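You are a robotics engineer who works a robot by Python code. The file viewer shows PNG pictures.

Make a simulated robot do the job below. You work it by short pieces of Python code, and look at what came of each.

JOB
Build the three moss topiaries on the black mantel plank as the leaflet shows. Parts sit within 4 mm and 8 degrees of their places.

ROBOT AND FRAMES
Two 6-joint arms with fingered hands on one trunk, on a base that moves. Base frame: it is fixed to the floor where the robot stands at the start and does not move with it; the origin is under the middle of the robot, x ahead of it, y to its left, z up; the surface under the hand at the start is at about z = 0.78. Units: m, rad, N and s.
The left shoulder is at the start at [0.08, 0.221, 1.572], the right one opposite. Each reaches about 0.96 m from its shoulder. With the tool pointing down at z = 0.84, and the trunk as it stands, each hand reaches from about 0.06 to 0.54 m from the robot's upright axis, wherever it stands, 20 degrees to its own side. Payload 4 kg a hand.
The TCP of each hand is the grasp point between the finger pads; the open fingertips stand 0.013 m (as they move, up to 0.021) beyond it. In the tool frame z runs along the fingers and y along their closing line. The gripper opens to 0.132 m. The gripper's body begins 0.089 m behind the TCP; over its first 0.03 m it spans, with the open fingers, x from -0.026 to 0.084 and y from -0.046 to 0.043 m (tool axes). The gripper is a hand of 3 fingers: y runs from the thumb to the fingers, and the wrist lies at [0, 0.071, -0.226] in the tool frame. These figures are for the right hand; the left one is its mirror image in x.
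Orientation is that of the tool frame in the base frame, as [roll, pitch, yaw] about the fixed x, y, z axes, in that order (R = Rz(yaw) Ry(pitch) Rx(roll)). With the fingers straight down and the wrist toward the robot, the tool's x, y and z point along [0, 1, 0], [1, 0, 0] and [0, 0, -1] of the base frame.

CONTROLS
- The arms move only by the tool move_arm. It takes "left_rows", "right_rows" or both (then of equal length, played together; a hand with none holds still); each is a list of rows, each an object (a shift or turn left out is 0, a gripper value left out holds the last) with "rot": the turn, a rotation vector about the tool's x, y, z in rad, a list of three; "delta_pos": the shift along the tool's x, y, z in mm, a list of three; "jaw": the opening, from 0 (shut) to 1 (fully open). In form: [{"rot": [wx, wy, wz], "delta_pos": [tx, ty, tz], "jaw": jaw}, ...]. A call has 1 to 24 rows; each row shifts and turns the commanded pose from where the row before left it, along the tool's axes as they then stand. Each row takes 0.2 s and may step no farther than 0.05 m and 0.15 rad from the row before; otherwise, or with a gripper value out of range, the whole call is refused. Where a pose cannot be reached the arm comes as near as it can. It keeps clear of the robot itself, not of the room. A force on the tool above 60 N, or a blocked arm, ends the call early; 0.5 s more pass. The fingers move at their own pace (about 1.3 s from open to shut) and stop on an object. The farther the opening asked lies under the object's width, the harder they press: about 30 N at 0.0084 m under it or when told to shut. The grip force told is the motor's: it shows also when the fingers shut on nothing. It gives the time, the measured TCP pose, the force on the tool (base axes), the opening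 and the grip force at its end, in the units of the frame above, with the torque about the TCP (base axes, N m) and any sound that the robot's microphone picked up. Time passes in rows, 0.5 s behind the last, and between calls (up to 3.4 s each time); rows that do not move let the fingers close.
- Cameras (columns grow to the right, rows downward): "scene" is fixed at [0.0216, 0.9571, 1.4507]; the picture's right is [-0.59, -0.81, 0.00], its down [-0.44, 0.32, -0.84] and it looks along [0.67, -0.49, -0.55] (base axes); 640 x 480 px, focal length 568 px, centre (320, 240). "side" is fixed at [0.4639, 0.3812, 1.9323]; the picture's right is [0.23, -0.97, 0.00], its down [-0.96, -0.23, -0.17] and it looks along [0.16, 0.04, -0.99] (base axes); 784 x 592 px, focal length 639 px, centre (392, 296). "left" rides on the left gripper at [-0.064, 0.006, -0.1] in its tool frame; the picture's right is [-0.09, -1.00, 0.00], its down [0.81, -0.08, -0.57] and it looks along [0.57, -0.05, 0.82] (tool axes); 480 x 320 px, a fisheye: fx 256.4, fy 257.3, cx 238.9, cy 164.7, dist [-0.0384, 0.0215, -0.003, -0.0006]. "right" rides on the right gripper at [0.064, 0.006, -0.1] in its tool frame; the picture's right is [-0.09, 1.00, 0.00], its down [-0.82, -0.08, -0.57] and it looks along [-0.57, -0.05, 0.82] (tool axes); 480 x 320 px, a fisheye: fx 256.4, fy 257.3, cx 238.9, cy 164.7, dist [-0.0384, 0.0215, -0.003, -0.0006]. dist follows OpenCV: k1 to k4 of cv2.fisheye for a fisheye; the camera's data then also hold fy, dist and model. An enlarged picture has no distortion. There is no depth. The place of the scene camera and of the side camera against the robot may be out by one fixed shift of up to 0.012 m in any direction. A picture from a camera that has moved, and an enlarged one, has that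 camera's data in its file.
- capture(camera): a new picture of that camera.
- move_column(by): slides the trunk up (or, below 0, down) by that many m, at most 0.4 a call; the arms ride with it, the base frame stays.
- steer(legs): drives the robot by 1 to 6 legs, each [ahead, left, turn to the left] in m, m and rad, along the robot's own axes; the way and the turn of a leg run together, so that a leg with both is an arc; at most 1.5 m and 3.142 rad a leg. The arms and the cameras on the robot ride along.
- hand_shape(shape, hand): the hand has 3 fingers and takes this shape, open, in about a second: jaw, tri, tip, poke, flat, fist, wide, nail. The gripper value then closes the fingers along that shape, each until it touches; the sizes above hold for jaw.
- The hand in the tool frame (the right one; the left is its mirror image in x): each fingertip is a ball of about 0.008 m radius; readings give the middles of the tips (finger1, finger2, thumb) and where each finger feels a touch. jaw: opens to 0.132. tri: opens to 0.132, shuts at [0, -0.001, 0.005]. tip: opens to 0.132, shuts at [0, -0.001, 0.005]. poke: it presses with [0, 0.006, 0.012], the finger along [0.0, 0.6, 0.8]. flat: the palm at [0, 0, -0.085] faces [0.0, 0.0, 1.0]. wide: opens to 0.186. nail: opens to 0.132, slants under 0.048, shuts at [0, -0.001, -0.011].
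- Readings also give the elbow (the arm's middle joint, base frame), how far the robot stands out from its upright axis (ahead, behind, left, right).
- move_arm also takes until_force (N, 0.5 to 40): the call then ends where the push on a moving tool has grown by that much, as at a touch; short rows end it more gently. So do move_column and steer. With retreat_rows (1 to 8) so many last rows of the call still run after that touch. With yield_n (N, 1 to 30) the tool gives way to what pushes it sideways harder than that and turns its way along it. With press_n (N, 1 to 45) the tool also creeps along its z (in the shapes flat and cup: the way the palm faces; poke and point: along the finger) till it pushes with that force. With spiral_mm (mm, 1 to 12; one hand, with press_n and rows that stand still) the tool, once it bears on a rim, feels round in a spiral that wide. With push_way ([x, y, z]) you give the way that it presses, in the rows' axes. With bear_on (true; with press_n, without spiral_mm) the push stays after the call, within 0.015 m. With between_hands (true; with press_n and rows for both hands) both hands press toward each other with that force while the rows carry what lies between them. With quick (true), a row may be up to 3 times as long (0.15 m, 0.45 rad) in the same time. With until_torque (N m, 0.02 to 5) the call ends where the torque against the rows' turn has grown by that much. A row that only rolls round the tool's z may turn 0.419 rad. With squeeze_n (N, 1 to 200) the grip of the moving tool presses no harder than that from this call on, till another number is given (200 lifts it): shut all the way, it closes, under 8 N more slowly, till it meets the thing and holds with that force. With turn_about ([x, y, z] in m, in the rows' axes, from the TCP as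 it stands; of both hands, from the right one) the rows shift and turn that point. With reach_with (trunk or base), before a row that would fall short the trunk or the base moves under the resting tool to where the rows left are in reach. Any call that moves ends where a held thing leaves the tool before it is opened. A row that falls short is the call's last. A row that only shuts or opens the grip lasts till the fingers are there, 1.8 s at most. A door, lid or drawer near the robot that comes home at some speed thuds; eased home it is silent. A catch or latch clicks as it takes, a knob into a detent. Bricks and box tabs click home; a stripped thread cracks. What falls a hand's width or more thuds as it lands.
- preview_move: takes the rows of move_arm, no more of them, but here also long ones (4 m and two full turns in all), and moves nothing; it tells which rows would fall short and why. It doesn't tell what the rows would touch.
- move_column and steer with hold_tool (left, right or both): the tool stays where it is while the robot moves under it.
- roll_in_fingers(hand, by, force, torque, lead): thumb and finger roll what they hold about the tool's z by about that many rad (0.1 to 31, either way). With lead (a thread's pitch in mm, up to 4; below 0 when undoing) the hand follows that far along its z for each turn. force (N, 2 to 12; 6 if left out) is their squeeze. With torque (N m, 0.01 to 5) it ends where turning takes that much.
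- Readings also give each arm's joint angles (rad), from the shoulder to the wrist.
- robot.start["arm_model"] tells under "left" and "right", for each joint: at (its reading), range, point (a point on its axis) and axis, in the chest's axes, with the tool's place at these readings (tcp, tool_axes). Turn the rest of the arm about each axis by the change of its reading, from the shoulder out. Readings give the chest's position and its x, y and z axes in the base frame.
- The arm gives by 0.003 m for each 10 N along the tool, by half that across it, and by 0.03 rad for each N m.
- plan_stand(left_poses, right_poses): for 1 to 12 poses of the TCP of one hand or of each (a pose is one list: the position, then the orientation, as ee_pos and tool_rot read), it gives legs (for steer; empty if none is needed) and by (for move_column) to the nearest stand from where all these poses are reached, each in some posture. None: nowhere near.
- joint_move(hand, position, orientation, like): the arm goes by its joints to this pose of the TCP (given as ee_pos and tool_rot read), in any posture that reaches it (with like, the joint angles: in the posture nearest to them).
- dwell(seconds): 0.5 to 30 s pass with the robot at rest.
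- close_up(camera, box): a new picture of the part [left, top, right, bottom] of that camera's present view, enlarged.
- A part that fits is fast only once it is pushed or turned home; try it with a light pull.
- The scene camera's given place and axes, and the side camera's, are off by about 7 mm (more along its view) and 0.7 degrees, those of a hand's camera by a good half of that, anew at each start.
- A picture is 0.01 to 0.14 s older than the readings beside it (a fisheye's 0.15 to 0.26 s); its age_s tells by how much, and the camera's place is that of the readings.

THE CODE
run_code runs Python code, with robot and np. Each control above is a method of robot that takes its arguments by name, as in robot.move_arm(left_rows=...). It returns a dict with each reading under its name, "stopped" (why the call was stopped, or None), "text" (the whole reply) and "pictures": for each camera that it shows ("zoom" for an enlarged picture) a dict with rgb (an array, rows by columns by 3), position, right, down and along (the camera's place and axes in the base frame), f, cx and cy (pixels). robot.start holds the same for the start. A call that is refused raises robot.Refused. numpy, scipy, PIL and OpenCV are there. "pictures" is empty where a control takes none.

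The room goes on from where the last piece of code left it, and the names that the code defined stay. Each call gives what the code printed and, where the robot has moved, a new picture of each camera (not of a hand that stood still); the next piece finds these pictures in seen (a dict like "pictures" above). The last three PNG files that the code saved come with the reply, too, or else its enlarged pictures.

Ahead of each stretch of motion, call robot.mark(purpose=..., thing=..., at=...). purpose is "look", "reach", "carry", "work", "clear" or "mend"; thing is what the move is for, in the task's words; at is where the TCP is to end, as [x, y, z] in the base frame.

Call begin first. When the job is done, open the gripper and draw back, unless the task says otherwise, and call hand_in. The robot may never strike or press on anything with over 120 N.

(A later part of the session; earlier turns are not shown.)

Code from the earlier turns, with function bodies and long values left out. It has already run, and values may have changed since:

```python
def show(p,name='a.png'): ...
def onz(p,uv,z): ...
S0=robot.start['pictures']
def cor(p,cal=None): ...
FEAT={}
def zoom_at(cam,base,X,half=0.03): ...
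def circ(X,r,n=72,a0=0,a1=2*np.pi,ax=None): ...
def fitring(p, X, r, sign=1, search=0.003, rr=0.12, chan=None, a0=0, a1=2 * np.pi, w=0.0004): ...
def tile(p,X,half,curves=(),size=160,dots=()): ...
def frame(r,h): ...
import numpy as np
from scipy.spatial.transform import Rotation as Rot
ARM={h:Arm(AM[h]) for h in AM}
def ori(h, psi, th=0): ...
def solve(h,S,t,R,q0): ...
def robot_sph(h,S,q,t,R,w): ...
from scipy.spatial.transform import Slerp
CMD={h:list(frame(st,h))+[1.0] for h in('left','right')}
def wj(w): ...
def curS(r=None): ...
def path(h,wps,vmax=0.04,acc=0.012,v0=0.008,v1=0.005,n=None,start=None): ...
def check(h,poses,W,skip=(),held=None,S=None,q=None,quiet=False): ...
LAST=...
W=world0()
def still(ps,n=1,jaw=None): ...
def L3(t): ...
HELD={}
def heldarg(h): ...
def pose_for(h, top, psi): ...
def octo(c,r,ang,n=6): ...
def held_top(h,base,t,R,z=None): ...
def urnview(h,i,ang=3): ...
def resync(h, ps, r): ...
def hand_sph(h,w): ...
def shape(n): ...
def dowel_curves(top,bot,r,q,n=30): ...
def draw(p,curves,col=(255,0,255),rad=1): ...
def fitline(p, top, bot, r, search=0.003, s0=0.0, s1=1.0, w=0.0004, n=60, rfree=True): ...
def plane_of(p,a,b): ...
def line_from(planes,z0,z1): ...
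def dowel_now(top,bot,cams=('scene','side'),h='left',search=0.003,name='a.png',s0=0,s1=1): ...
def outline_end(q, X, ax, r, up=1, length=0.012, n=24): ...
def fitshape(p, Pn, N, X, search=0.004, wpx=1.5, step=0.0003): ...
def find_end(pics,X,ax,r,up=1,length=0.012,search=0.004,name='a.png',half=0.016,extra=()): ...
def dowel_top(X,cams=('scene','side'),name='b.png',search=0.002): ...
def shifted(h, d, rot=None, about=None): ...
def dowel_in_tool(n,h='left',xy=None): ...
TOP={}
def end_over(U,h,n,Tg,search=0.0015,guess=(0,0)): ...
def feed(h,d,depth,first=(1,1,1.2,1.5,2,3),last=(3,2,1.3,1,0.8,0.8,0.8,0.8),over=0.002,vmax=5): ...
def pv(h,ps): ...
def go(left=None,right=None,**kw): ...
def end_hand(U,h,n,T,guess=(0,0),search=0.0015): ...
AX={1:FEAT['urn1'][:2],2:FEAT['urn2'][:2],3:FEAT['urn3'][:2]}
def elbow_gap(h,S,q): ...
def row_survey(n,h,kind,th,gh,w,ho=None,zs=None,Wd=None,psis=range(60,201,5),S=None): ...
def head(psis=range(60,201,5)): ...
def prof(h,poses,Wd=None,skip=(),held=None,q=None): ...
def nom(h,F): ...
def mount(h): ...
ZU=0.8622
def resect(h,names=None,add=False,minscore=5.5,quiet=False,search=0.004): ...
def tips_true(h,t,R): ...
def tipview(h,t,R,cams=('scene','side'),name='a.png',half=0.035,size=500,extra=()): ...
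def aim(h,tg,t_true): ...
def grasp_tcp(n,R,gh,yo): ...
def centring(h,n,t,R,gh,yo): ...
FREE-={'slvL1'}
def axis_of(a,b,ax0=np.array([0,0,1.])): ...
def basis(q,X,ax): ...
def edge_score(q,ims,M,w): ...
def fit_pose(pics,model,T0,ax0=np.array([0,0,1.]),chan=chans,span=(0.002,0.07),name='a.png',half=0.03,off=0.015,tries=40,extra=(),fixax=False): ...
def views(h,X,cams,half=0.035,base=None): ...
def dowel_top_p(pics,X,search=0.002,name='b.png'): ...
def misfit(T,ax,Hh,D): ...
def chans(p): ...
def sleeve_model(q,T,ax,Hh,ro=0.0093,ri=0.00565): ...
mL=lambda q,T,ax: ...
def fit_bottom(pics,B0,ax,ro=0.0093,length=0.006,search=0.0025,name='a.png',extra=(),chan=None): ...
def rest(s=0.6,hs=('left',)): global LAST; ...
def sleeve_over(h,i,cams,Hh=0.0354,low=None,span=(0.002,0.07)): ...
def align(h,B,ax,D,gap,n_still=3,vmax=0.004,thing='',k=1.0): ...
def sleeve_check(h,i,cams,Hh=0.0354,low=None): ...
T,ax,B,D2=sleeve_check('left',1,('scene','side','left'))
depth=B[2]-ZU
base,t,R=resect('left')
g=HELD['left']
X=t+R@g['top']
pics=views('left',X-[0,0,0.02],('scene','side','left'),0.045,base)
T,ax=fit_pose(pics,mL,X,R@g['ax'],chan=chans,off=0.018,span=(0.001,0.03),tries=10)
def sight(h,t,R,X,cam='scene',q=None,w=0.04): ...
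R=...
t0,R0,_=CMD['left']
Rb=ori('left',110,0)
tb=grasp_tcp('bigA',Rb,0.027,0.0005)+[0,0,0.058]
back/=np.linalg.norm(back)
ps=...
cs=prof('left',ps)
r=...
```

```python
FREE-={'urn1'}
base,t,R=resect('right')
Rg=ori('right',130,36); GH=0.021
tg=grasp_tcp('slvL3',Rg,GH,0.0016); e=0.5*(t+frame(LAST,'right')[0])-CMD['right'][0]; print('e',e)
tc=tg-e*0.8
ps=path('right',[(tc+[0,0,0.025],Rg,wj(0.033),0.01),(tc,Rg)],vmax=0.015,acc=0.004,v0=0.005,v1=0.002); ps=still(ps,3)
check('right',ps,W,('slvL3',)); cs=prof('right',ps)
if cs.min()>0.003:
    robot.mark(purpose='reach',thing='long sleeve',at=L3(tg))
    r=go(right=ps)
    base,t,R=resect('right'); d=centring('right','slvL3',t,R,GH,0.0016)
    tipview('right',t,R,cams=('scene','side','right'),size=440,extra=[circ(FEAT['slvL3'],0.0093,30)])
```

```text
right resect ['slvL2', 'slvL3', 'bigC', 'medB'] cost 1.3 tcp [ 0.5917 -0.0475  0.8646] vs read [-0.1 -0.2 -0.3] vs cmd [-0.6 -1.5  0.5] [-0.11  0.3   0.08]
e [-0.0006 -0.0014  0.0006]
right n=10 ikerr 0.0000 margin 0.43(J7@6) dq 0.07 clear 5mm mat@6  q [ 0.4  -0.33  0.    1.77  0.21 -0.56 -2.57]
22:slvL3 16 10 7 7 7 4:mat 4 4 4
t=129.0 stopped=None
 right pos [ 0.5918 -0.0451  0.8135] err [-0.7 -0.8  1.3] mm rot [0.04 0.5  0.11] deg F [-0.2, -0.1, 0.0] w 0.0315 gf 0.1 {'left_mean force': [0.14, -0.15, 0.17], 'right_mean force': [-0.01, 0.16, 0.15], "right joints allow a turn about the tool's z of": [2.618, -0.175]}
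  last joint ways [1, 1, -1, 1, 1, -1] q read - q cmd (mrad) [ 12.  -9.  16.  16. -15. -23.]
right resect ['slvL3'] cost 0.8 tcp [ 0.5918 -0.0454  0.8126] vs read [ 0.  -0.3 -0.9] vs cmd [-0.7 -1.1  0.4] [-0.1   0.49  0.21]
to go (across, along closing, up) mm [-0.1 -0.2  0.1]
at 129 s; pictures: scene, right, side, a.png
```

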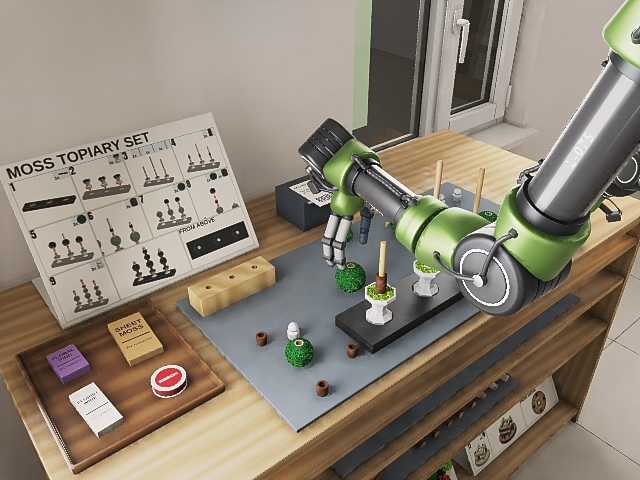

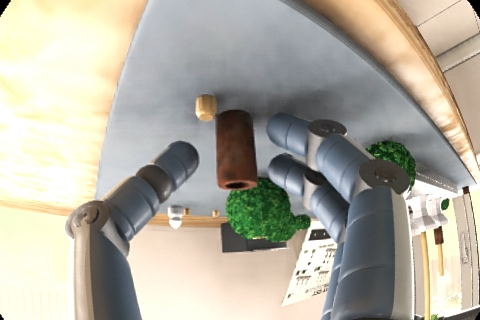

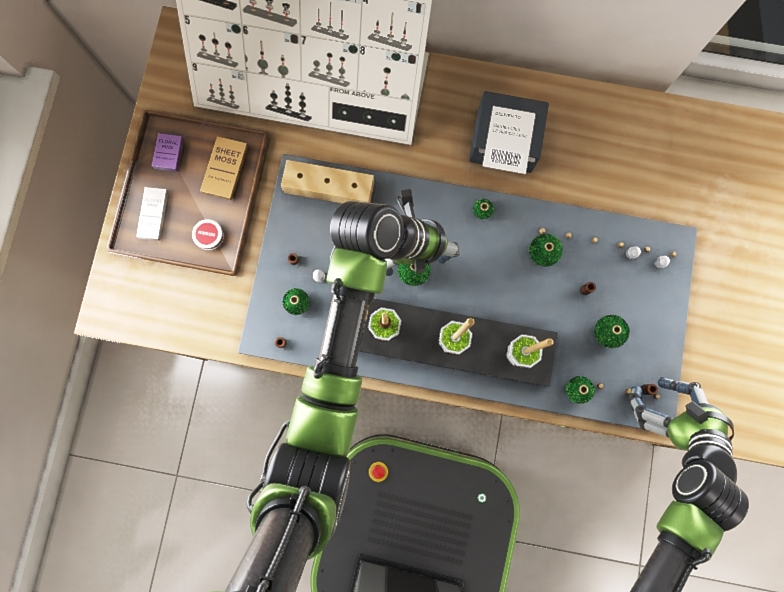

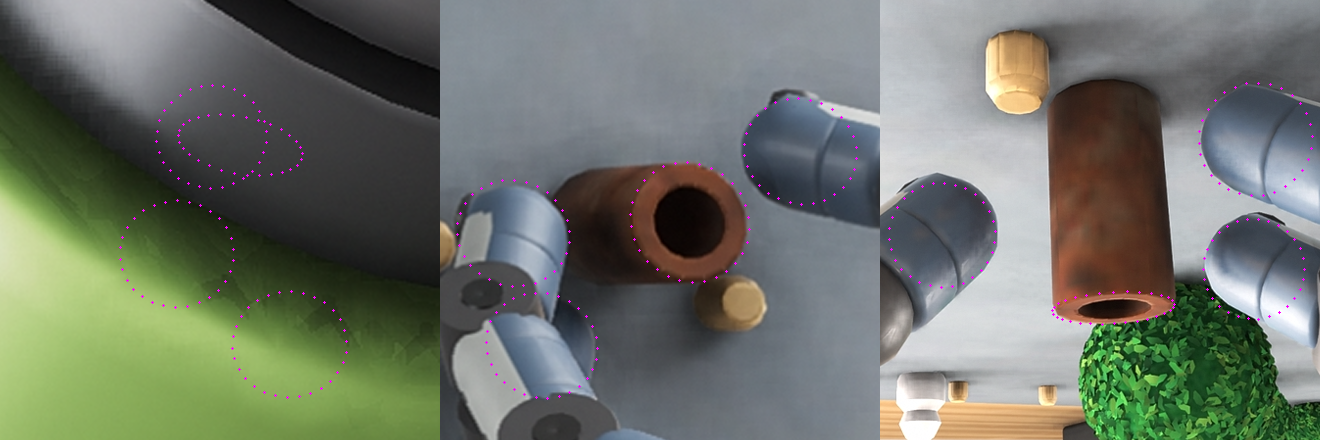

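```python
t0,R0,j=CMD['right']
robot.mark(purpose='reach',thing='long sleeve',at=L3(tg))
r=go(right=[(t0,R0,0.0)],squeeze_n=4); print(r['right_fingertips'])
FREE-={'slvL3'}
base,t,R=resect('right'); X=FEAT['slvL3']
T,ax=fit_pose(views('right',X-[0,0,0.017],('side','right'),base=base),mL,X,chan=chans,off=0.018); print('in tool',R.T@(T-t),R.T@ax,np.degrees(np.arccos(-(R.T@ax)[2])))
```

```text
t=130.3 stopped=None
 right pos [ 0.5917 -0.0451  0.8136] err [-0.8 -0.8  1.4] mm rot [0.04 0.5  0.11] deg F [-0.4, 0.3, 0.3] w 0.0117 gf 3.3 {'left_mean force': [0.12, -0.11, 0.05], 'right_mean force': [0.03, -0.14, 0.01], 'right_touch': [[0.0076, 0.0094, 0.007], [-0.0089, 0.0084, 0.0038], [-0.0014, -0.0078, 0.0053]], "right joints allow a turn about the tool's z of": [2.618, -0.175]}
  last joint ways [0, 0, 0, 0, 0, 0] q read - q cmd (mrad) [ 12.  -9.  16.  17. -15. -23.]
[[0.0126, 0.0139, 0.0045], [-0.0119, 0.0129, 0.0065], [-0.0005, -0.0146, 0.0042]]
right resect [] cost 0.0 tcp [ 0.592  -0.0454  0.8134] vs read [ 0.3 -0.3 -0.2] vs cmd [-0.5 -1.1  1.2] [-0.1   0.48  0.2 ]
pose top [ 0.5924 -0.043   0.8243] tilt deg [-1.35 -1.63] scores [np.float64(4.1), np.float64(4.6)] alts [(np.float64(-8.7), [-0.0, -0.0, -0.0, 0.0, 0.0])]
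in tool [-0.0079  0.0017 -0.0078] [-0.5518 -0.0025 -0.834 ] 33.48776385394628
at 130 s; pictures: scene, right, side, a.png
```

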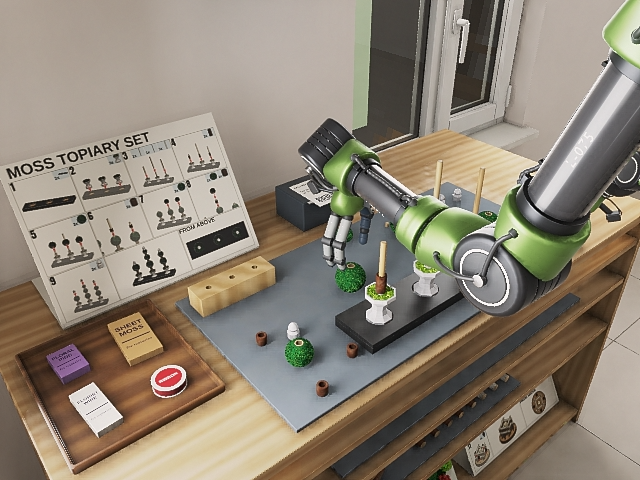

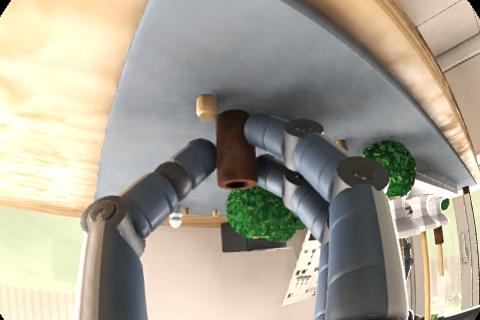

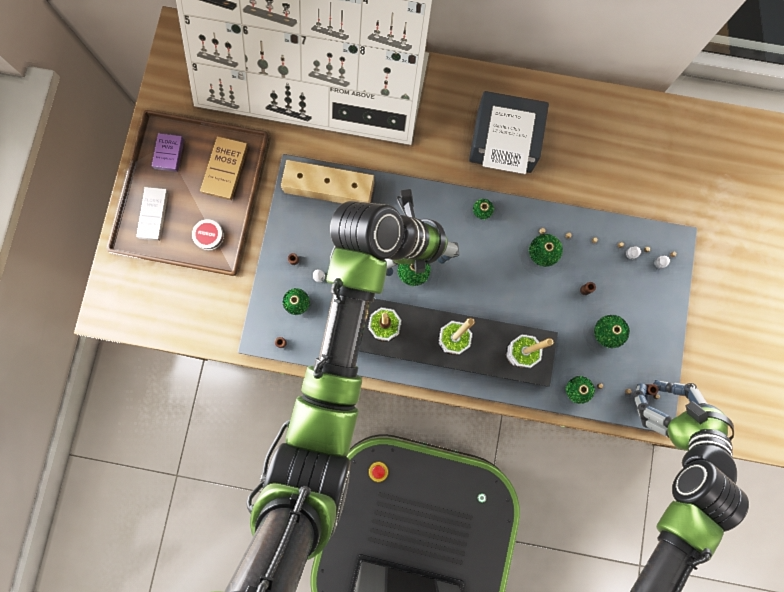

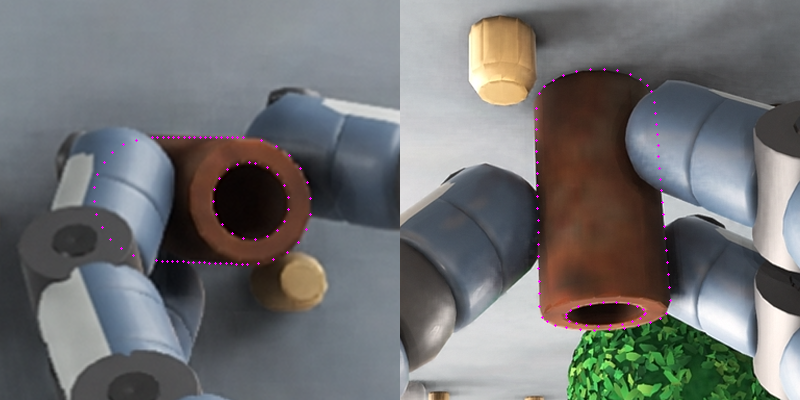

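```python
a_=Rot.from_euler('y',np.radians(-3.5)).apply(R.T@ax); print(a_,np.degrees(np.arccos(-a_[2])))
cen=R.T@(T-ax*0.0145-t)
HELD['right']=dict(n='slvL3',top=cen+a_*0.0145,ax=a_,th=30)
t0,R0,_=CMD['right']
t1,R1=pose_for('right',TOP[3]+[0,0,0.010+0.0354],130)
ps=path('right',[(t0+[0,0,0.05],None,None,0.03),(t1+[0,-0.07,0.012],R1,None,0.04),(t1+[0,0,0.012],R1,None,0.012),(t1,R1)],vmax=0.04,acc=0.008,v0=0.005,v1=0.002); ps=still(ps,4)
check('right',ps,W,('slvL3','mat','table','peg8'),heldarg('right')); cs=prof('right',ps,held=heldarg('right'),skip=('mat','table'))
if cs[2:].min()>0.012 and a_[2]<-0.85:
    robot.mark(purpose='carry',thing='long sleeve',at=L3(t1))
    r=go(right=ps); print(r.get('right_touch'))
    T,ax,B,B3,D=sleeve_over('right',3,('scene','side','right'))
```

```text
[-0.4998 -0.0025 -0.8661] 29.98780305794386
right n=18 ikerr 0.0000 margin 0.14(J4@9) dq 0.15 clear 6mm peg8@0 held 7mm peg8@0 q [-0.52 -0.1   0.    2.35 -0.6  -1.61 -1.79]
11:peg8 23 45:peg7 69 88:medB 107 102:dM 78 60 48 35 29 23 18 18 18 18 18
t=133.9 stopped=None
 right pos [0.6008 0.1834 1.0575] err [-0.3 -1.6  0.9] mm rot [ 0.05  0.44 -0.04] deg F [-0.6, -1.5, 0.5] w 0.0117 gf 4.2 {'left_mean force': [-0.27, 0.12, 0.18], 'right_mean force': [0.07, -0.07, 0.18], 'right_touch': [[0.0084, 0.0089, 0.0071], [-0.0084, 0.0092, 0.0037], [-0.0013, -0.007, 0.0042]], "right joints allow a turn about the tool's z of": [0.524, -1.047]}
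  last joint ways [-1, -1, -1, -1, 1, 1] q read - q cmd (mrad) [  2.  -7.  20.   4. -13.  -8.]
[[0.0084, 0.0089, 0.0071], [-0.0084, 0.0092, 0.0037], [-0.0013, -0.007, 0.0042]]
right resect ['slvL2', 'bigA', 'bigB', 'slvA', 'slvB', 'slvC', 'medA', 'small', 'urn2'] cost 1.2 tcp [0.601  0.1836 1.0574] vs read [ 0.2  0.2 -0.1] vs cmd [-0.1 -1.4  0.8] [0.02 0.37 0.03]
dowel top [0.6015 0.1877 1.0218] miss [0.14 0.14] scores [np.float64(6.3), np.float64(8.1)]
pose top [0.6014 0.1864 1.0685] tilt deg [-0.11 -0.41] scores [np.float64(1.6), np.float64(4.2), np.float64(4.2)] alts [(np.float64(-10.0), [0.0, -0.0, -0.0, -0.0, 0.0])]
in tool [-0.0073  0.0018 -0.0086] [-0.4904 -0.0023 -0.8715] before [-0.0071  0.0017 -0.0082] [-0.4998 -0.0025 -0.8661]
bottom minus dowel top mm [-0.02 -1.04 11.24] tilt [-0.11 -0.41]
end [0.6013 0.1869 1.0337] miss [0.03 0.03] score [np.float64(9.1), np.float64(5.0)]
direct [-0.23 -0.77 11.37]
at 134 s; pictures: scene, right, side, b.png, a.png, c.png
```

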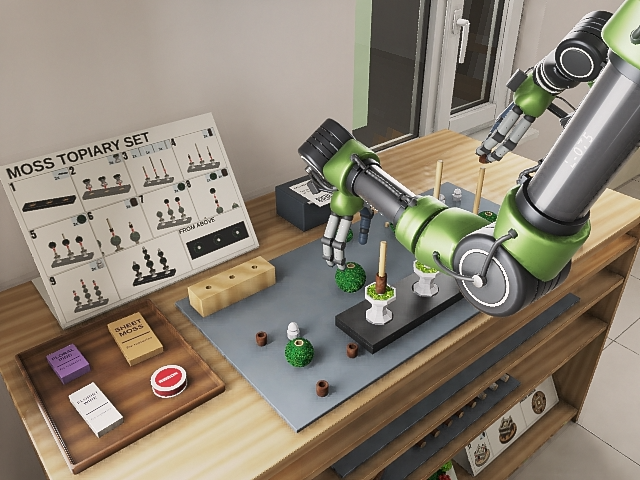

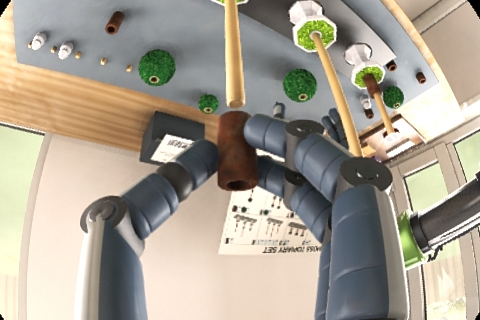

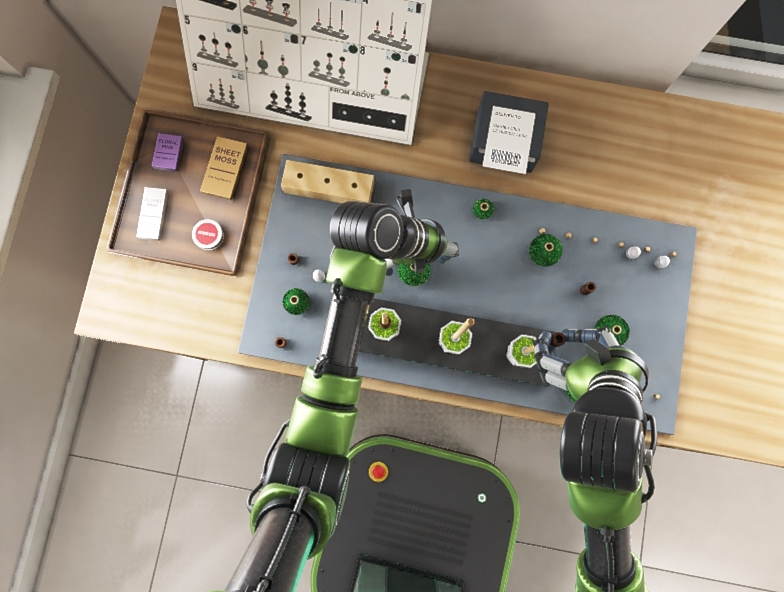

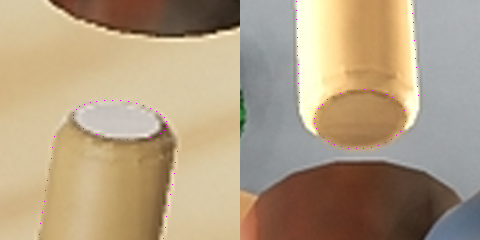

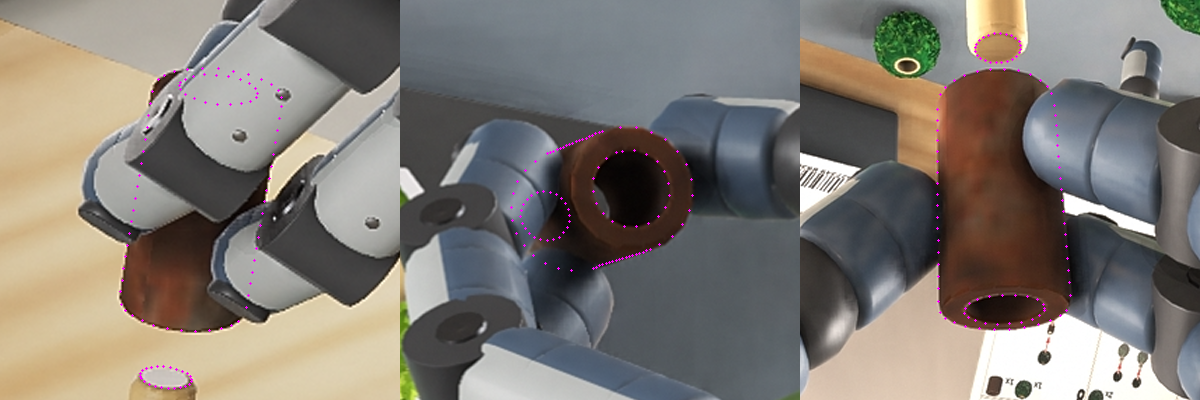

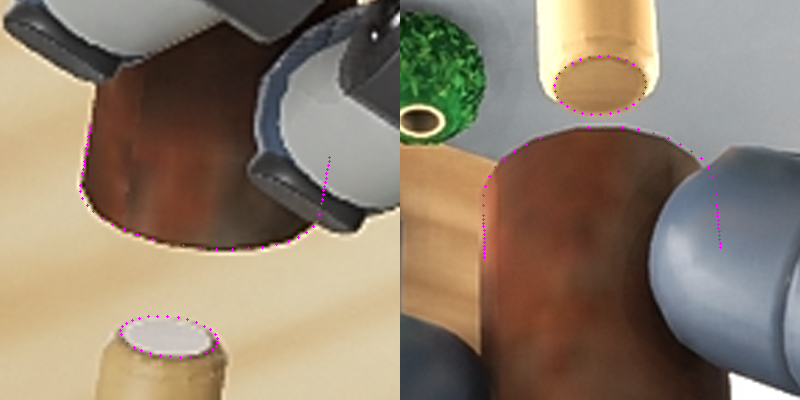

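```python
def thread(h,B,ax,D,zseat,axis_xy,over=0.0015,last=(4,2.5,1.5,1,0.8,0.8,0.8),k=1.0):
    gap=(B[2]-D[2])*1000; depth=(B[2]-zseat)*1000+over*1000
    pre=max(0,gap-1.5); n=int(np.ceil(pre/3)); first=[pre/n]*n if n else []
    tot=depth-sum(first)-sum(last); ramp=[]
    for s in(1.3,1.3,1.5,2,3,5):
        if sum(ramp)+s<=tot: ramp.append(s)
    mid=tot-sum(ramp); m=min(24-len(first)-len(ramp)-len(last),max(1,int(np.ceil(mid/5)))); steps=first+ramp+[mid/m]*m+list(last)
    t1,R1=shifted(h,np.r_[(D-B)[:2],0],k*np.cross(ax,[0,0,1.]),B); t0,R0,j=CMD[h]; sl=Slerp([0,1],Rot.from_matrix([R0,R1])); out=[]
    for i,z in enumerate(np.cumsum(steps)/1000):
        a=min(1,(i+1)/max(1,min(2,n))); f=np.clip((D[2]-(B[2]-z))/(D[2]-ZU),0,1)
        out.append((t0+(t1-t0)*a+np.r_[(np.asarray(axis_xy)-D[:2])*f,-z],sl(a).as_matrix(),j))
    return out
TOP[3]=D.copy()
ps=thread('right',0.5*(B+B3),ax,D,ZU,AX[3]); print(len(ps))
cs=prof('right',ps,held=heldarg('right'))
robot.mark(purpose='carry',thing='long sleeve',at=L3(ps[-1][0]))
r=go(right=ps,until_force=2); resync('right',ps,r)
base,t,R=resect('right'); g=HELD['right']; X=t+R@g['top']
pics=views('right',X-[0,0,0.02],('side','right'),0.045,base)
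T,ax=fit_pose(pics,mL,X,R@g['ax'],chan=chans,off=0.018,span=(0.001,0.03),tries=10); print('top over urn',T[2]-ZU,(T[:2]-AX[3])*1000)
```

```text
24
16:dM 14 12 10 9 8 7 6 4 3 3 3 3 3 3 3 3 3 3 3 3 3 3 2:urnC
t=144.0 stopped=stopped in row 24 (right hand): the force on the tool changed by as much as was asked; the commanded pose now lies on the row's line, as far along as the tool got
 right pos [0.6004 0.1847 0.887 ] err [-0.8 -1.8  2.8] mm rot [-0.19  0.31 -0.05] deg F [1.6, -0.6, 0.7] w 0.0118 gf 4.0 {'right_touch': [[0.0079, 0.0096, 0.0069], [-0.0078, 0.0084, 0.0041], [-0.0008, -0.0066, 0.0045]], "right joints allow a turn about the tool's z of": [1.571, -0.873], 'stopped in row 24 (right hand)': "the force on the tool changed by as much as was asked; the commanded pose now lies on the row's line, as far along as the tool got"}
  last joint ways [-1, -1, -1, -1, 1, 1] q read - q cmd (mrad) [ -5. -13.  27.   1. -14.  -8.]
right resect ['slvL2', 'slvB', 'slvC', 'small'] cost 1.6 tcp [0.5993 0.1846 0.8866] vs read [-1.1 -0.1 -0.4] vs cmd [-1.9 -1.9 -0.4] [-0.26  0.23  0.02]
pose top [0.5994 0.1874 0.8978] tilt deg [-1.92 -1.48] scores [np.float64(1.8), np.float64(3.2)] alts [(np.float64(-5.0), [-0.0, -0.0, -0.0, 0.0, -0.0])]
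top over urn 0.035603761745307216 [-2.036  -0.6867]
at 144 s; pictures: scene, right, side, a.png
```

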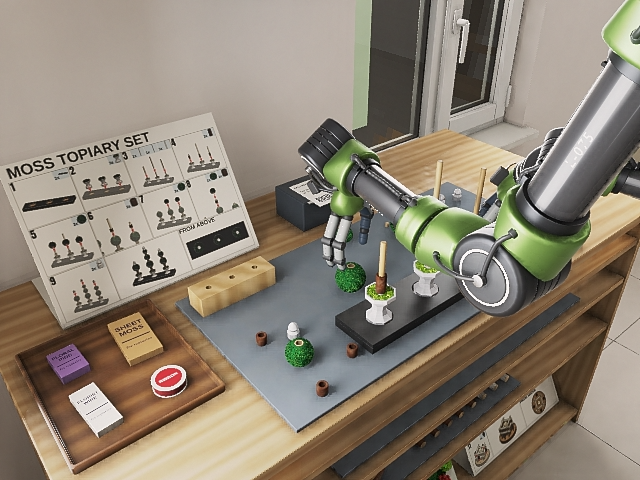

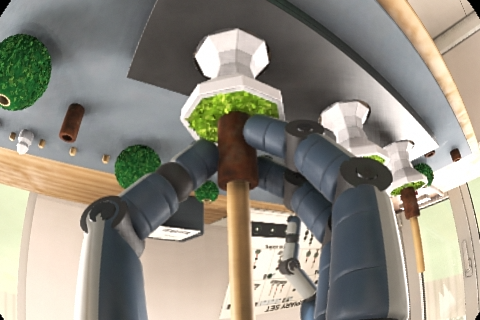

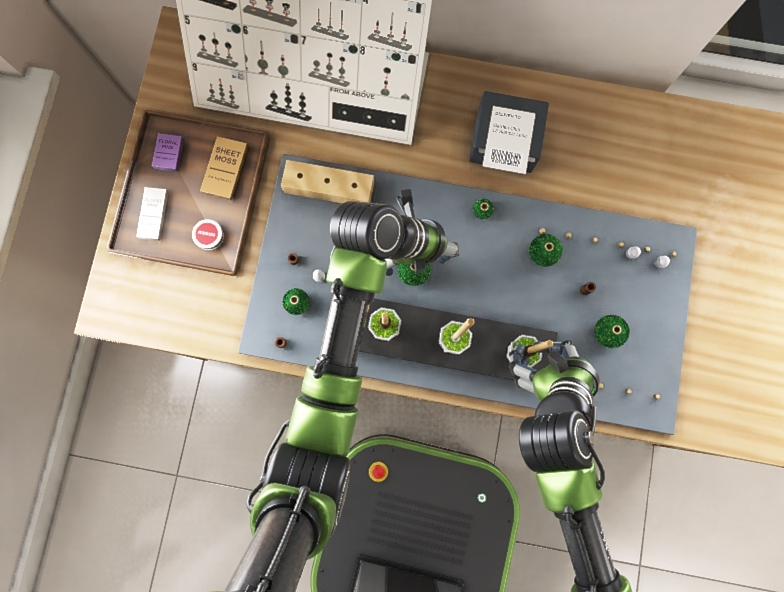

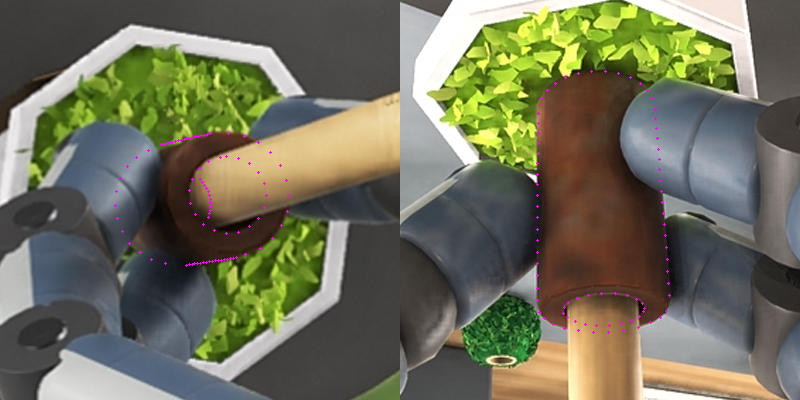

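```python
W['slvL3']=np.r_[AX[3],ZU]; FREE-={'urn3'}
def backoff(h,w,dist=0.04,up=0.02):
    t0,R0,_=CMD[h]; back=-R0[:,2]*[1,1,0]; back/=np.linalg.norm(back)
    return [(t0,R0,wj(w))],(t0+back*dist+[0,0,up],R0,None,0.02)
Rg=ori('right',133,36); tg=grasp_tcp('slvL2',Rg,GH,0.0016); eR=np.array([-0.0007,-0.0012,0.0005])
ps,w1=backoff('right',0.036)
ps+=path('right',[w1,(np.r_[0.62,0.075,0.925],None,wj(0.033),0.05),(tg-eR+[0,0,0.06],Rg,None,0.025),(tg-eR+[0,0,0.028],Rg)],start=ps[-1],vmax=0.04,acc=0.008,v0=0.005,v1=0.002)
ps=still(ps,3); q=check('right',ps,W); cs=prof('right',ps); prof('right',path('right',[(tg,Rg)],start=ps[-1]),q=q)
if cs[4:].min()>0.008:
    robot.mark(purpose='reach',thing='long sleeve',at=L3(ps[-1][0]))
    r=go(right=ps)
    TOP[3]=dowel_top(TOP[3],name='b.png',search=0.003)
    base,t,R=resect('right'); d=centring('right','slvL2',t,R,GH,0.0016)
    tipview('right',t,R,cams=('side','right'),size=440,extra=[circ(FEAT['slvL2'],0.0093,30)])
```

```text
right n=16 ikerr 0.0000 margin 0.46(J4@4) dq 0.14 clear 6mm urnC@0  q [-0.08  0.01  0.    1.54 -0.35 -0.7  -1.84]
5:urnC 7:slvL3 10 17 23:dM 47 61 49:bigC 47 39:slvL2 21 11 8 8 8 8
7:slvL2 7 5:mat
t=148.8 stopped=None
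 right pos [0.7413 0.0907 0.8403] err [-1.6 -0.5  0. ] mm rot [-0.27  0.4   0.23] deg F [0.5, 0.5, 0.8] w 0.0344 gf 0.1 {'left_mean force': [0.11, -0.06, 0.12], 'right_mean force': [-0.11, -0.12, -0.23], "right joints allow a turn about the tool's z of": [5.411, -0.349]}
  last joint ways [1, 1, -1, -1, 1, 1] q read - q cmd (mrad) [ -0. -14.  25.   2. -11.  -8.]
dowel top [0.5992 0.1873 1.0219] miss [0.1 0.1]
right resect ['slvL2', 'bigC'] cost 3.9 tcp [0.7409 0.0895 0.8382] vs read [-0.4 -1.2 -2.1] vs cmd [-1.9 -1.7 -2.1] [-0.27  0.34  0.04]
to go (across, along closing, up) mm [ -1.3  -0.5 -25.4]
at 149 s; pictures: scene, right, side, b.png, a.png
```

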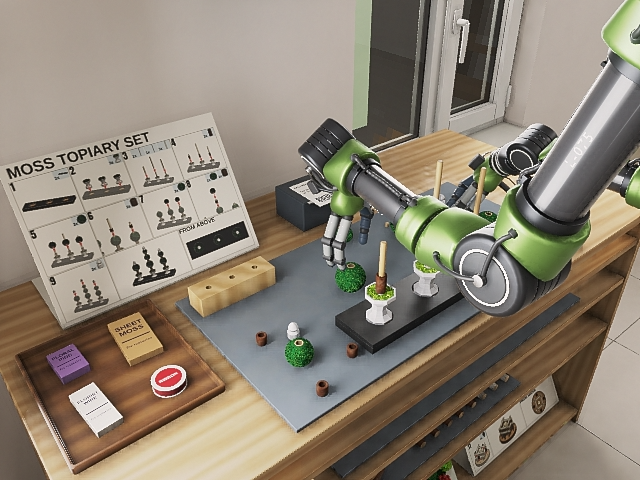

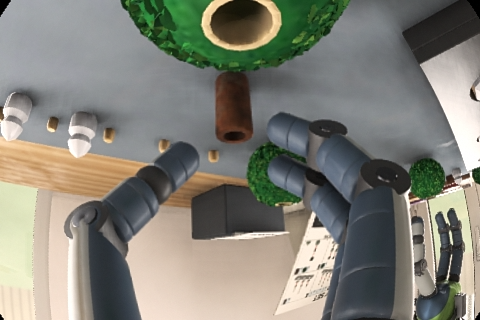

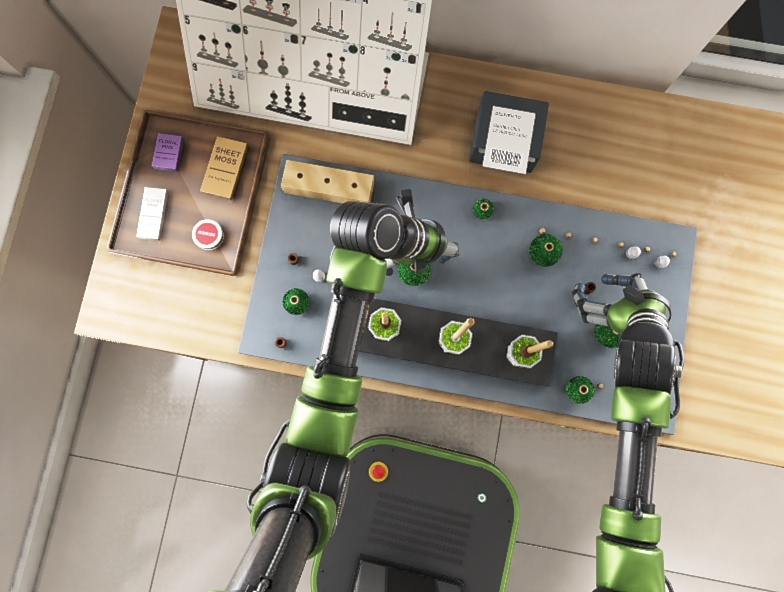

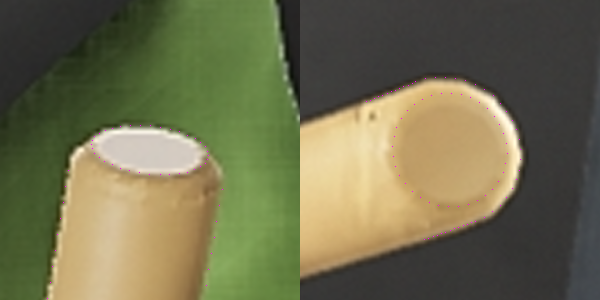

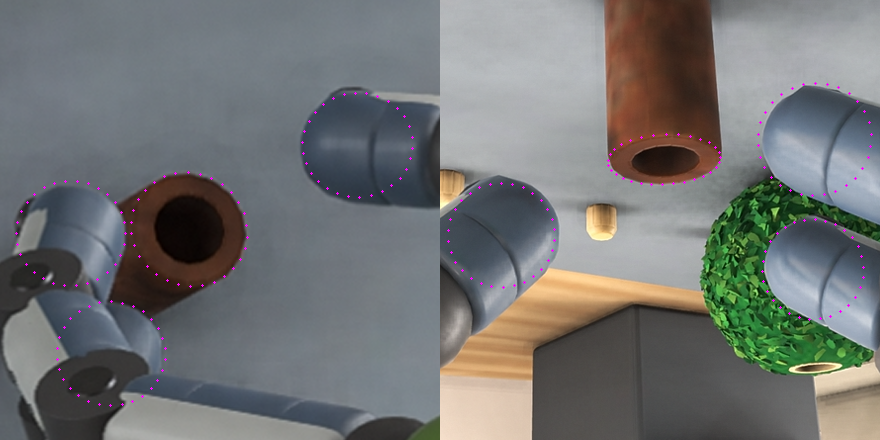

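```python
tc=aim('right',tg,0.6*t+0.4*frame(LAST,'right')[0])
ps=still(path('right',[(tc,Rg)],vmax=0.012,acc=0.004,v0=0.005,v1=0.002),3); cs=prof('right',ps,skip=('slvL2','mat'))
robot.mark(purpose='reach',thing='long sleeve',at=L3(tg))
r=go(right=ps)
base,t,R=resect('right',names=['slvL2','bigB']); d=centring('right','slvL2',t,R,GH,0.0016); centring('right','slvL2',*frame(LAST,'right'),GH,0.0016)
tipview('right',t,R,cams=('side','right'),size=440,extra=[circ(FEAT['slvL2'],0.0093,30)])
def urn_oct(i,name='b.png'):
    X=np.r_[AX[i],ZU-0.0003]; p=zoom_at('side',S0['side'],X,0.04); q=cor(p); best=[]
    for ang in np.arange(-4,11,1.0):
        Pn=octo(X,0.0279,ang,8); N=Pn-X; N/=np.linalg.norm(N,axis=1)[:,None]
        Pi=octo(X,0.0245,ang,8)
        uv,s=fitshape(p,np.vstack([Pn,Pi]),np.vstack([N,N]),X,0.0024,step=0.0006); best.append((s,ang,tuple(uv)))
    s,ang,uv=max(best); Y=onz(q,uv,X[2]); print('urn',i,Y,'angle',ang,'score %.1f'%s,'off hole mm',np.round((Y[:2]-FEAT['hole%d'%i][:2])*1000,1))
    return Y,tile(p,Y,0.035,[octo(Y,0.0279,ang,16)],350)
res=[urn_oct(i) for i in(1,2,3)]; show(np.hstack([x[1] for x in res]),'b.png')
for i in(1,2,3): print(i,'dowel top off hole',np.round((TOP[i][:2]-FEAT['hole%d'%i][:2])*1000,1))
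```

```text
33:bigC 24:table 17 13 13 13 13
t=150.3 stopped=None
 right pos [0.7423 0.0903 0.8143] err [-1.7 -1.   0.3] mm rot [-0.27  0.4   0.23] deg F [0.1, 0.1, -0.2] w 0.0344 gf 0.1 {'left_mean force': [-0.01, 0.31, -0.27], 'right_mean force': [0.06, -0.26, -0.22], "right joints allow a turn about the tool's z of": [5.411, -0.349]}
  last joint ways [0, 1, -1, -1, 1, 1] q read - q cmd (mrad) [  2. -16.  27.   7. -13. -14.]
right resect ['slvL2'] cost 1.8 tcp [0.7425 0.0901 0.8132] vs read [ 0.2 -0.2 -1.1] vs cmd [-1.5 -1.2 -0.8] [-0.33  0.39 -0.01]
to go (across, along closing, up) mm [ 0.3  0.1 -0.4]
to go (across, along closing, up) mm [ 0.2 -0.1 -1.5]
urn 1 [0.5906 0.4276 0.8619] angle 4.0 score 10.2 off hole mm [ 0.6 -0.2]
urn 2 [0.5963 0.3071 0.8619] angle 4.0 score 9.2 off hole mm [ 0.  -0.8]
urn 3 [0.6013 0.1876 0.8619] angle 4.0 score 8.7 off hole mm [-1.2 -0.4]
1 dowel top off hole [ 1.1 -1.5]
2 dowel top off hole [ 0.2 -0.7]
3 dowel top off hole [-3.3 -0.7]
at 150 s; pictures: scene, right, side, a.png, b.png
```

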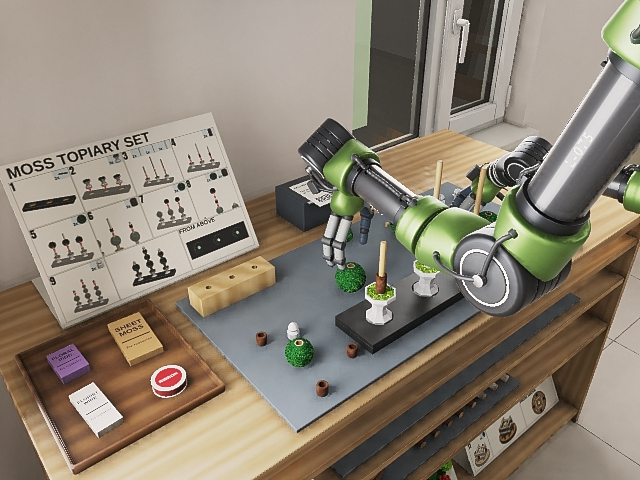

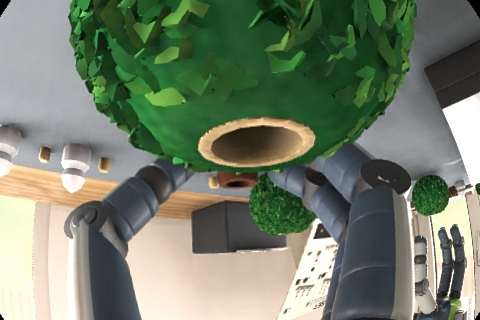

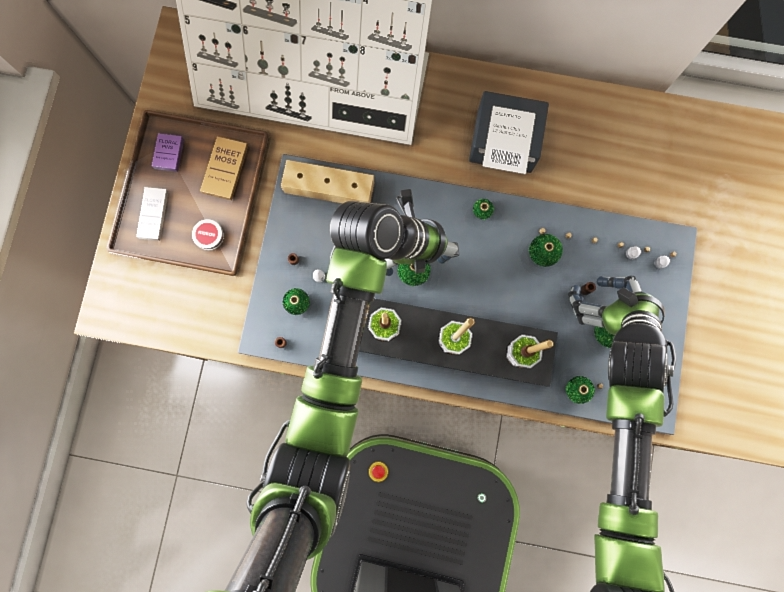

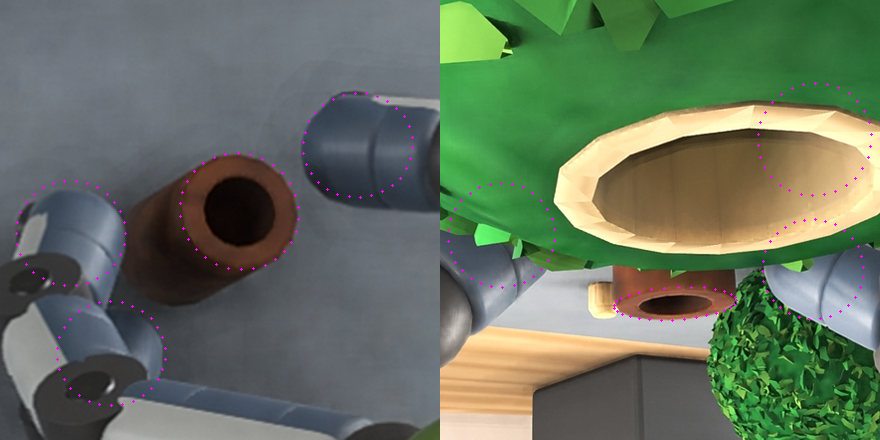

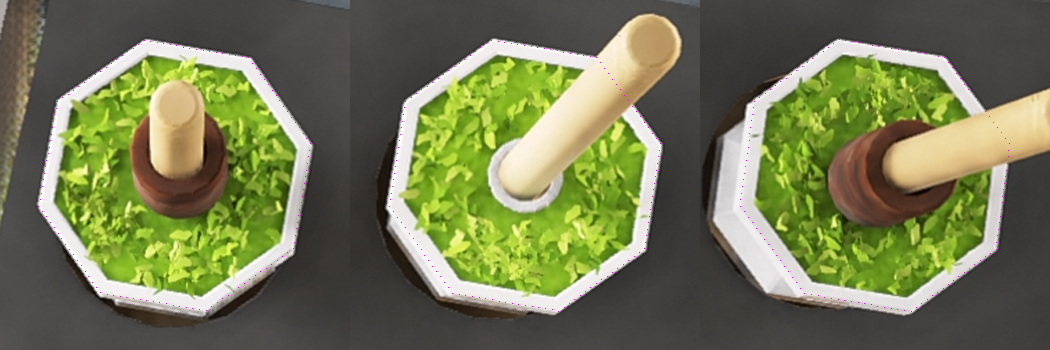

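```python
t0,R0,j=CMD['right']
robot.mark(purpose='reach',thing='long sleeve',at=L3(tg))
r=go(right=[(t0,R0,0.0)],squeeze_n=4); print(r['right_fingertips'])
FREE-={'slvL2'}
t,R=frame(LAST,'right')
HELD['right']=dict(HELD['right'],n='slvL2')
p=zoom_at('side',S0['side'],FEAT['slvL2'],0.03); Xf,rf,s,uv=fitring(p,FEAT['slvL2'],0.00565,-1,chan=[1,0,0]); print((Xf-FEAT['slvL2'])*1000,s)
t1,R1=pose_for('right',TOP[2]+[0,0,0.010+0.0354],140)
ps=path('right',[(t0+[0,0,0.07],None,None,0.04),(np.r_[0.70,0.12,1.09],None,None,0.06),(t1+[0.005,-0.03,0.02],R1,None,0.03),(t1+[0,0,0.01],R1,None,0.01),(t1,R1)],vmax=0.04,acc=0.008,v0=0.005,v1=0.002); ps=still(ps,4)
q=check('right',ps,W,('slvL2','mat','table'),heldarg('right')); cs=prof('right',ps,held=heldarg('right'),skip=('mat','table'))
dn=[(t1-[0,0,z],R1,0) for z in np.arange(0.03,0.221,0.0315)]; check('right',dn,W,('slvL2',),q=q); prof('right',dn,held=heldarg('right'),q=q)
print(pv('right',ps[:-4][::2]+[ps[-1]]+dn))
```

```text
t=152.0 stopped=None
 right pos [0.7424 0.0902 0.8144] err [-1.6 -1.1  0.4] mm rot [-0.27  0.4   0.23] deg F [-0.2, -0.8, 0.3] w 0.0145 gf 4.1 {'left_mean force': [0.13, -0.05, -0.09], 'right_mean force': [-0.03, 0.1, 0.31], 'right_touch': [[0.0085, 0.0091, 0.007], [-0.0087, 0.0095, 0.0029], [0.0005, -0.0077, 0.0049]], "right joints allow a turn about the tool's z of": [5.411, -0.349]}
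  last joint ways [0, 0, 0, 0, 0, 0] q read - q cmd (mrad) [  2. -16.  27.   7. -15. -14.]
[[0.0124, 0.014, 0.0055], [-0.0121, 0.0147, 0.0053], [-0.0001, -0.0156, 0.0025]]
[ 0.0224 -0.5112  0.    ] 5.132330063022655
right n=21 ikerr 0.0000 margin 0.23(J6@14) dq 0.12 clear 16mm dL@16 held 10mm dL@16 q [-0.76  0.14  0.    2.25 -0.65 -1.75 -1.83]
24:bigC 34 46 54:dM 73 83 77 84 85 79 71 76:dL 52 40 30 23 18 18 18 18 18
right n=7 ikerr 0.0000 margin 0.33(J6@0) dq 0.08 clear -3mm dL@0  q [-0.76 -0.08  0.    1.8  -0.69 -1.23 -1.42]
3:dL 3 3 3 3 3 3
True
at 152 s; pictures: scene, right, side, 738_zoom.png
```

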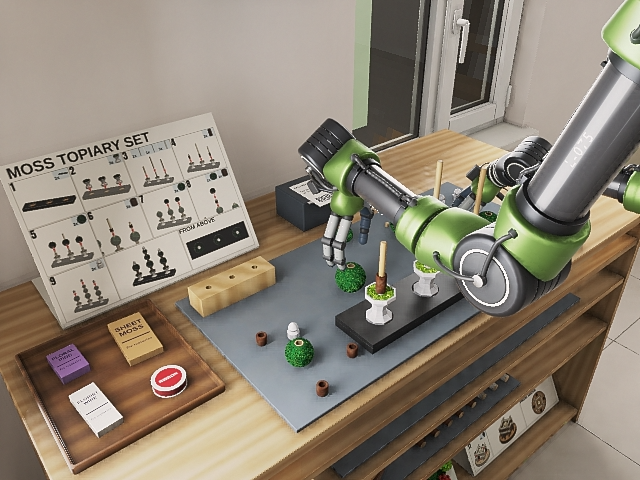

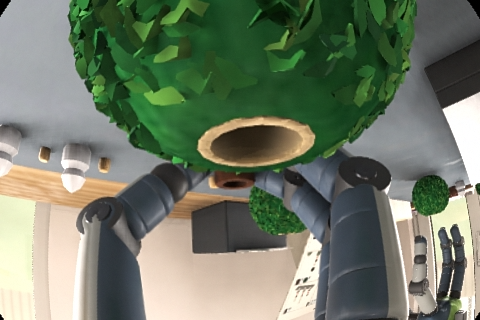

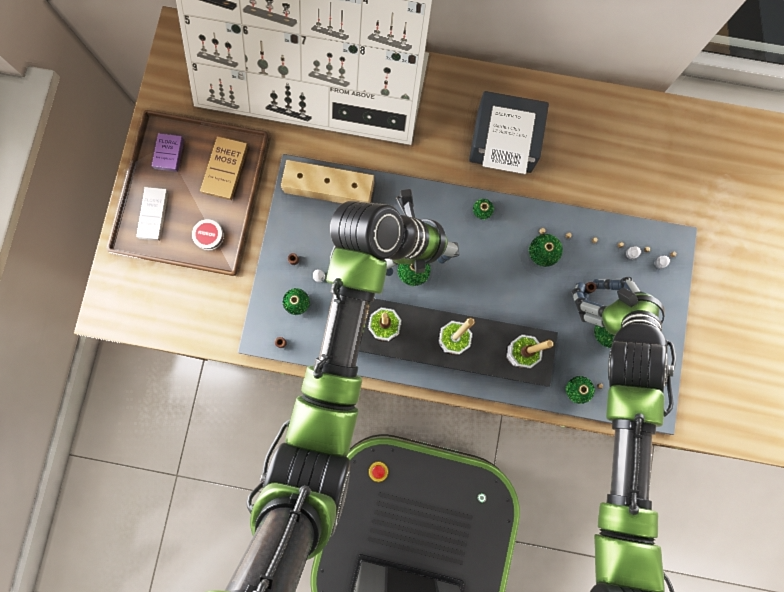

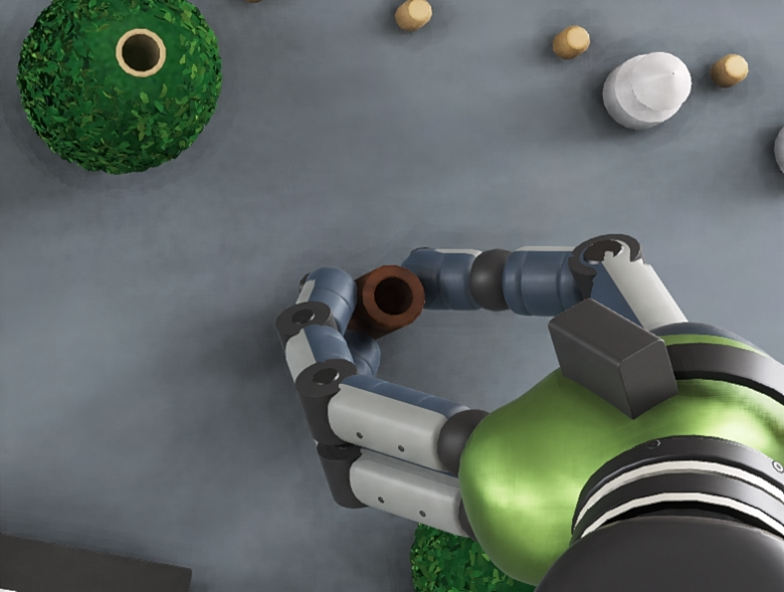

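```python
prof('right',dn,held=heldarg('right'),q=q,skip=('dL',))
robot.mark(purpose='carry',thing='long sleeve',at=L3(t1))
r=go(right=ps); print(r.get('right_touch'))
T,ax,B,B3,D=sleeve_over('right',2,('scene','side','right'))
```

```text
98:dM 77 59 50 36 25 4:urnB
t=156.3 stopped=None
 right pos [0.5967 0.3043 1.1042] err [ 0.2 -0.1  0. ] mm rot [-0.02  0.29  0.15] deg F [0.7, 0.7, 0.3] w 0.0141 gf 3.7 {'left_mean force': [0.11, 0.12, -0.02], 'right_mean force': [0.26, -0.27, -0.23], 'right_touch': [[0.0082, 0.0081, 0.0071], [-0.0081, 0.0093, 0.0031], [-0.0012, -0.008, 0.0041]], "right joints allow a turn about the tool's z of": [0.349, -1.222]}
  last joint ways [-1, -1, -1, -1, 1, 1] q read - q cmd (mrad) [ -2.  -7.  19.   0. -12.  -8.]
[[0.0082, 0.0081, 0.0071], [-0.0081, 0.0093, 0.0031], [-0.0012, -0.008, 0.0041]]
right resect ['bigB', 'slvA', 'slvB', 'slvC', 'medA', 'small'] cost 0.9 tcp [0.5969 0.3035 1.104 ] vs read [ 0.2 -0.8 -0.2] vs cmd [ 0.4 -0.9 -0.2] [-0.1   0.29  0.08]
dowel top [0.5966 0.3073 1.0696] miss [0.16 0.16] scores [np.float64(6.4), np.float64(8.3)]
pose top [0.5971 0.3056 1.1144] tilt deg [-0.54 -1.42] scores [np.float64(1.4), np.float64(4.5), np.float64(4.2)] alts [(np.float64(-10.1), [-0.0, -0.0, -0.0, 0.0, 0.0])]
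in tool [-0.0066  0.0012 -0.0082] [-0.4644 -0.0083 -0.8856] before [-0.0073  0.0018 -0.0086] [-0.4904 -0.0023 -0.8715]
bottom minus dowel top mm [ 0.75 -0.87  9.38] tilt [-0.54 -1.42]
end [0.5976 0.3065 1.0794] miss [0.2 0.2] score [np.float64(7.7), np.float64(4.0)]
direct [ 0.93 -0.86  9.29]
at 156 s; pictures: scene, right, side, b.png, a.png, c.png
```

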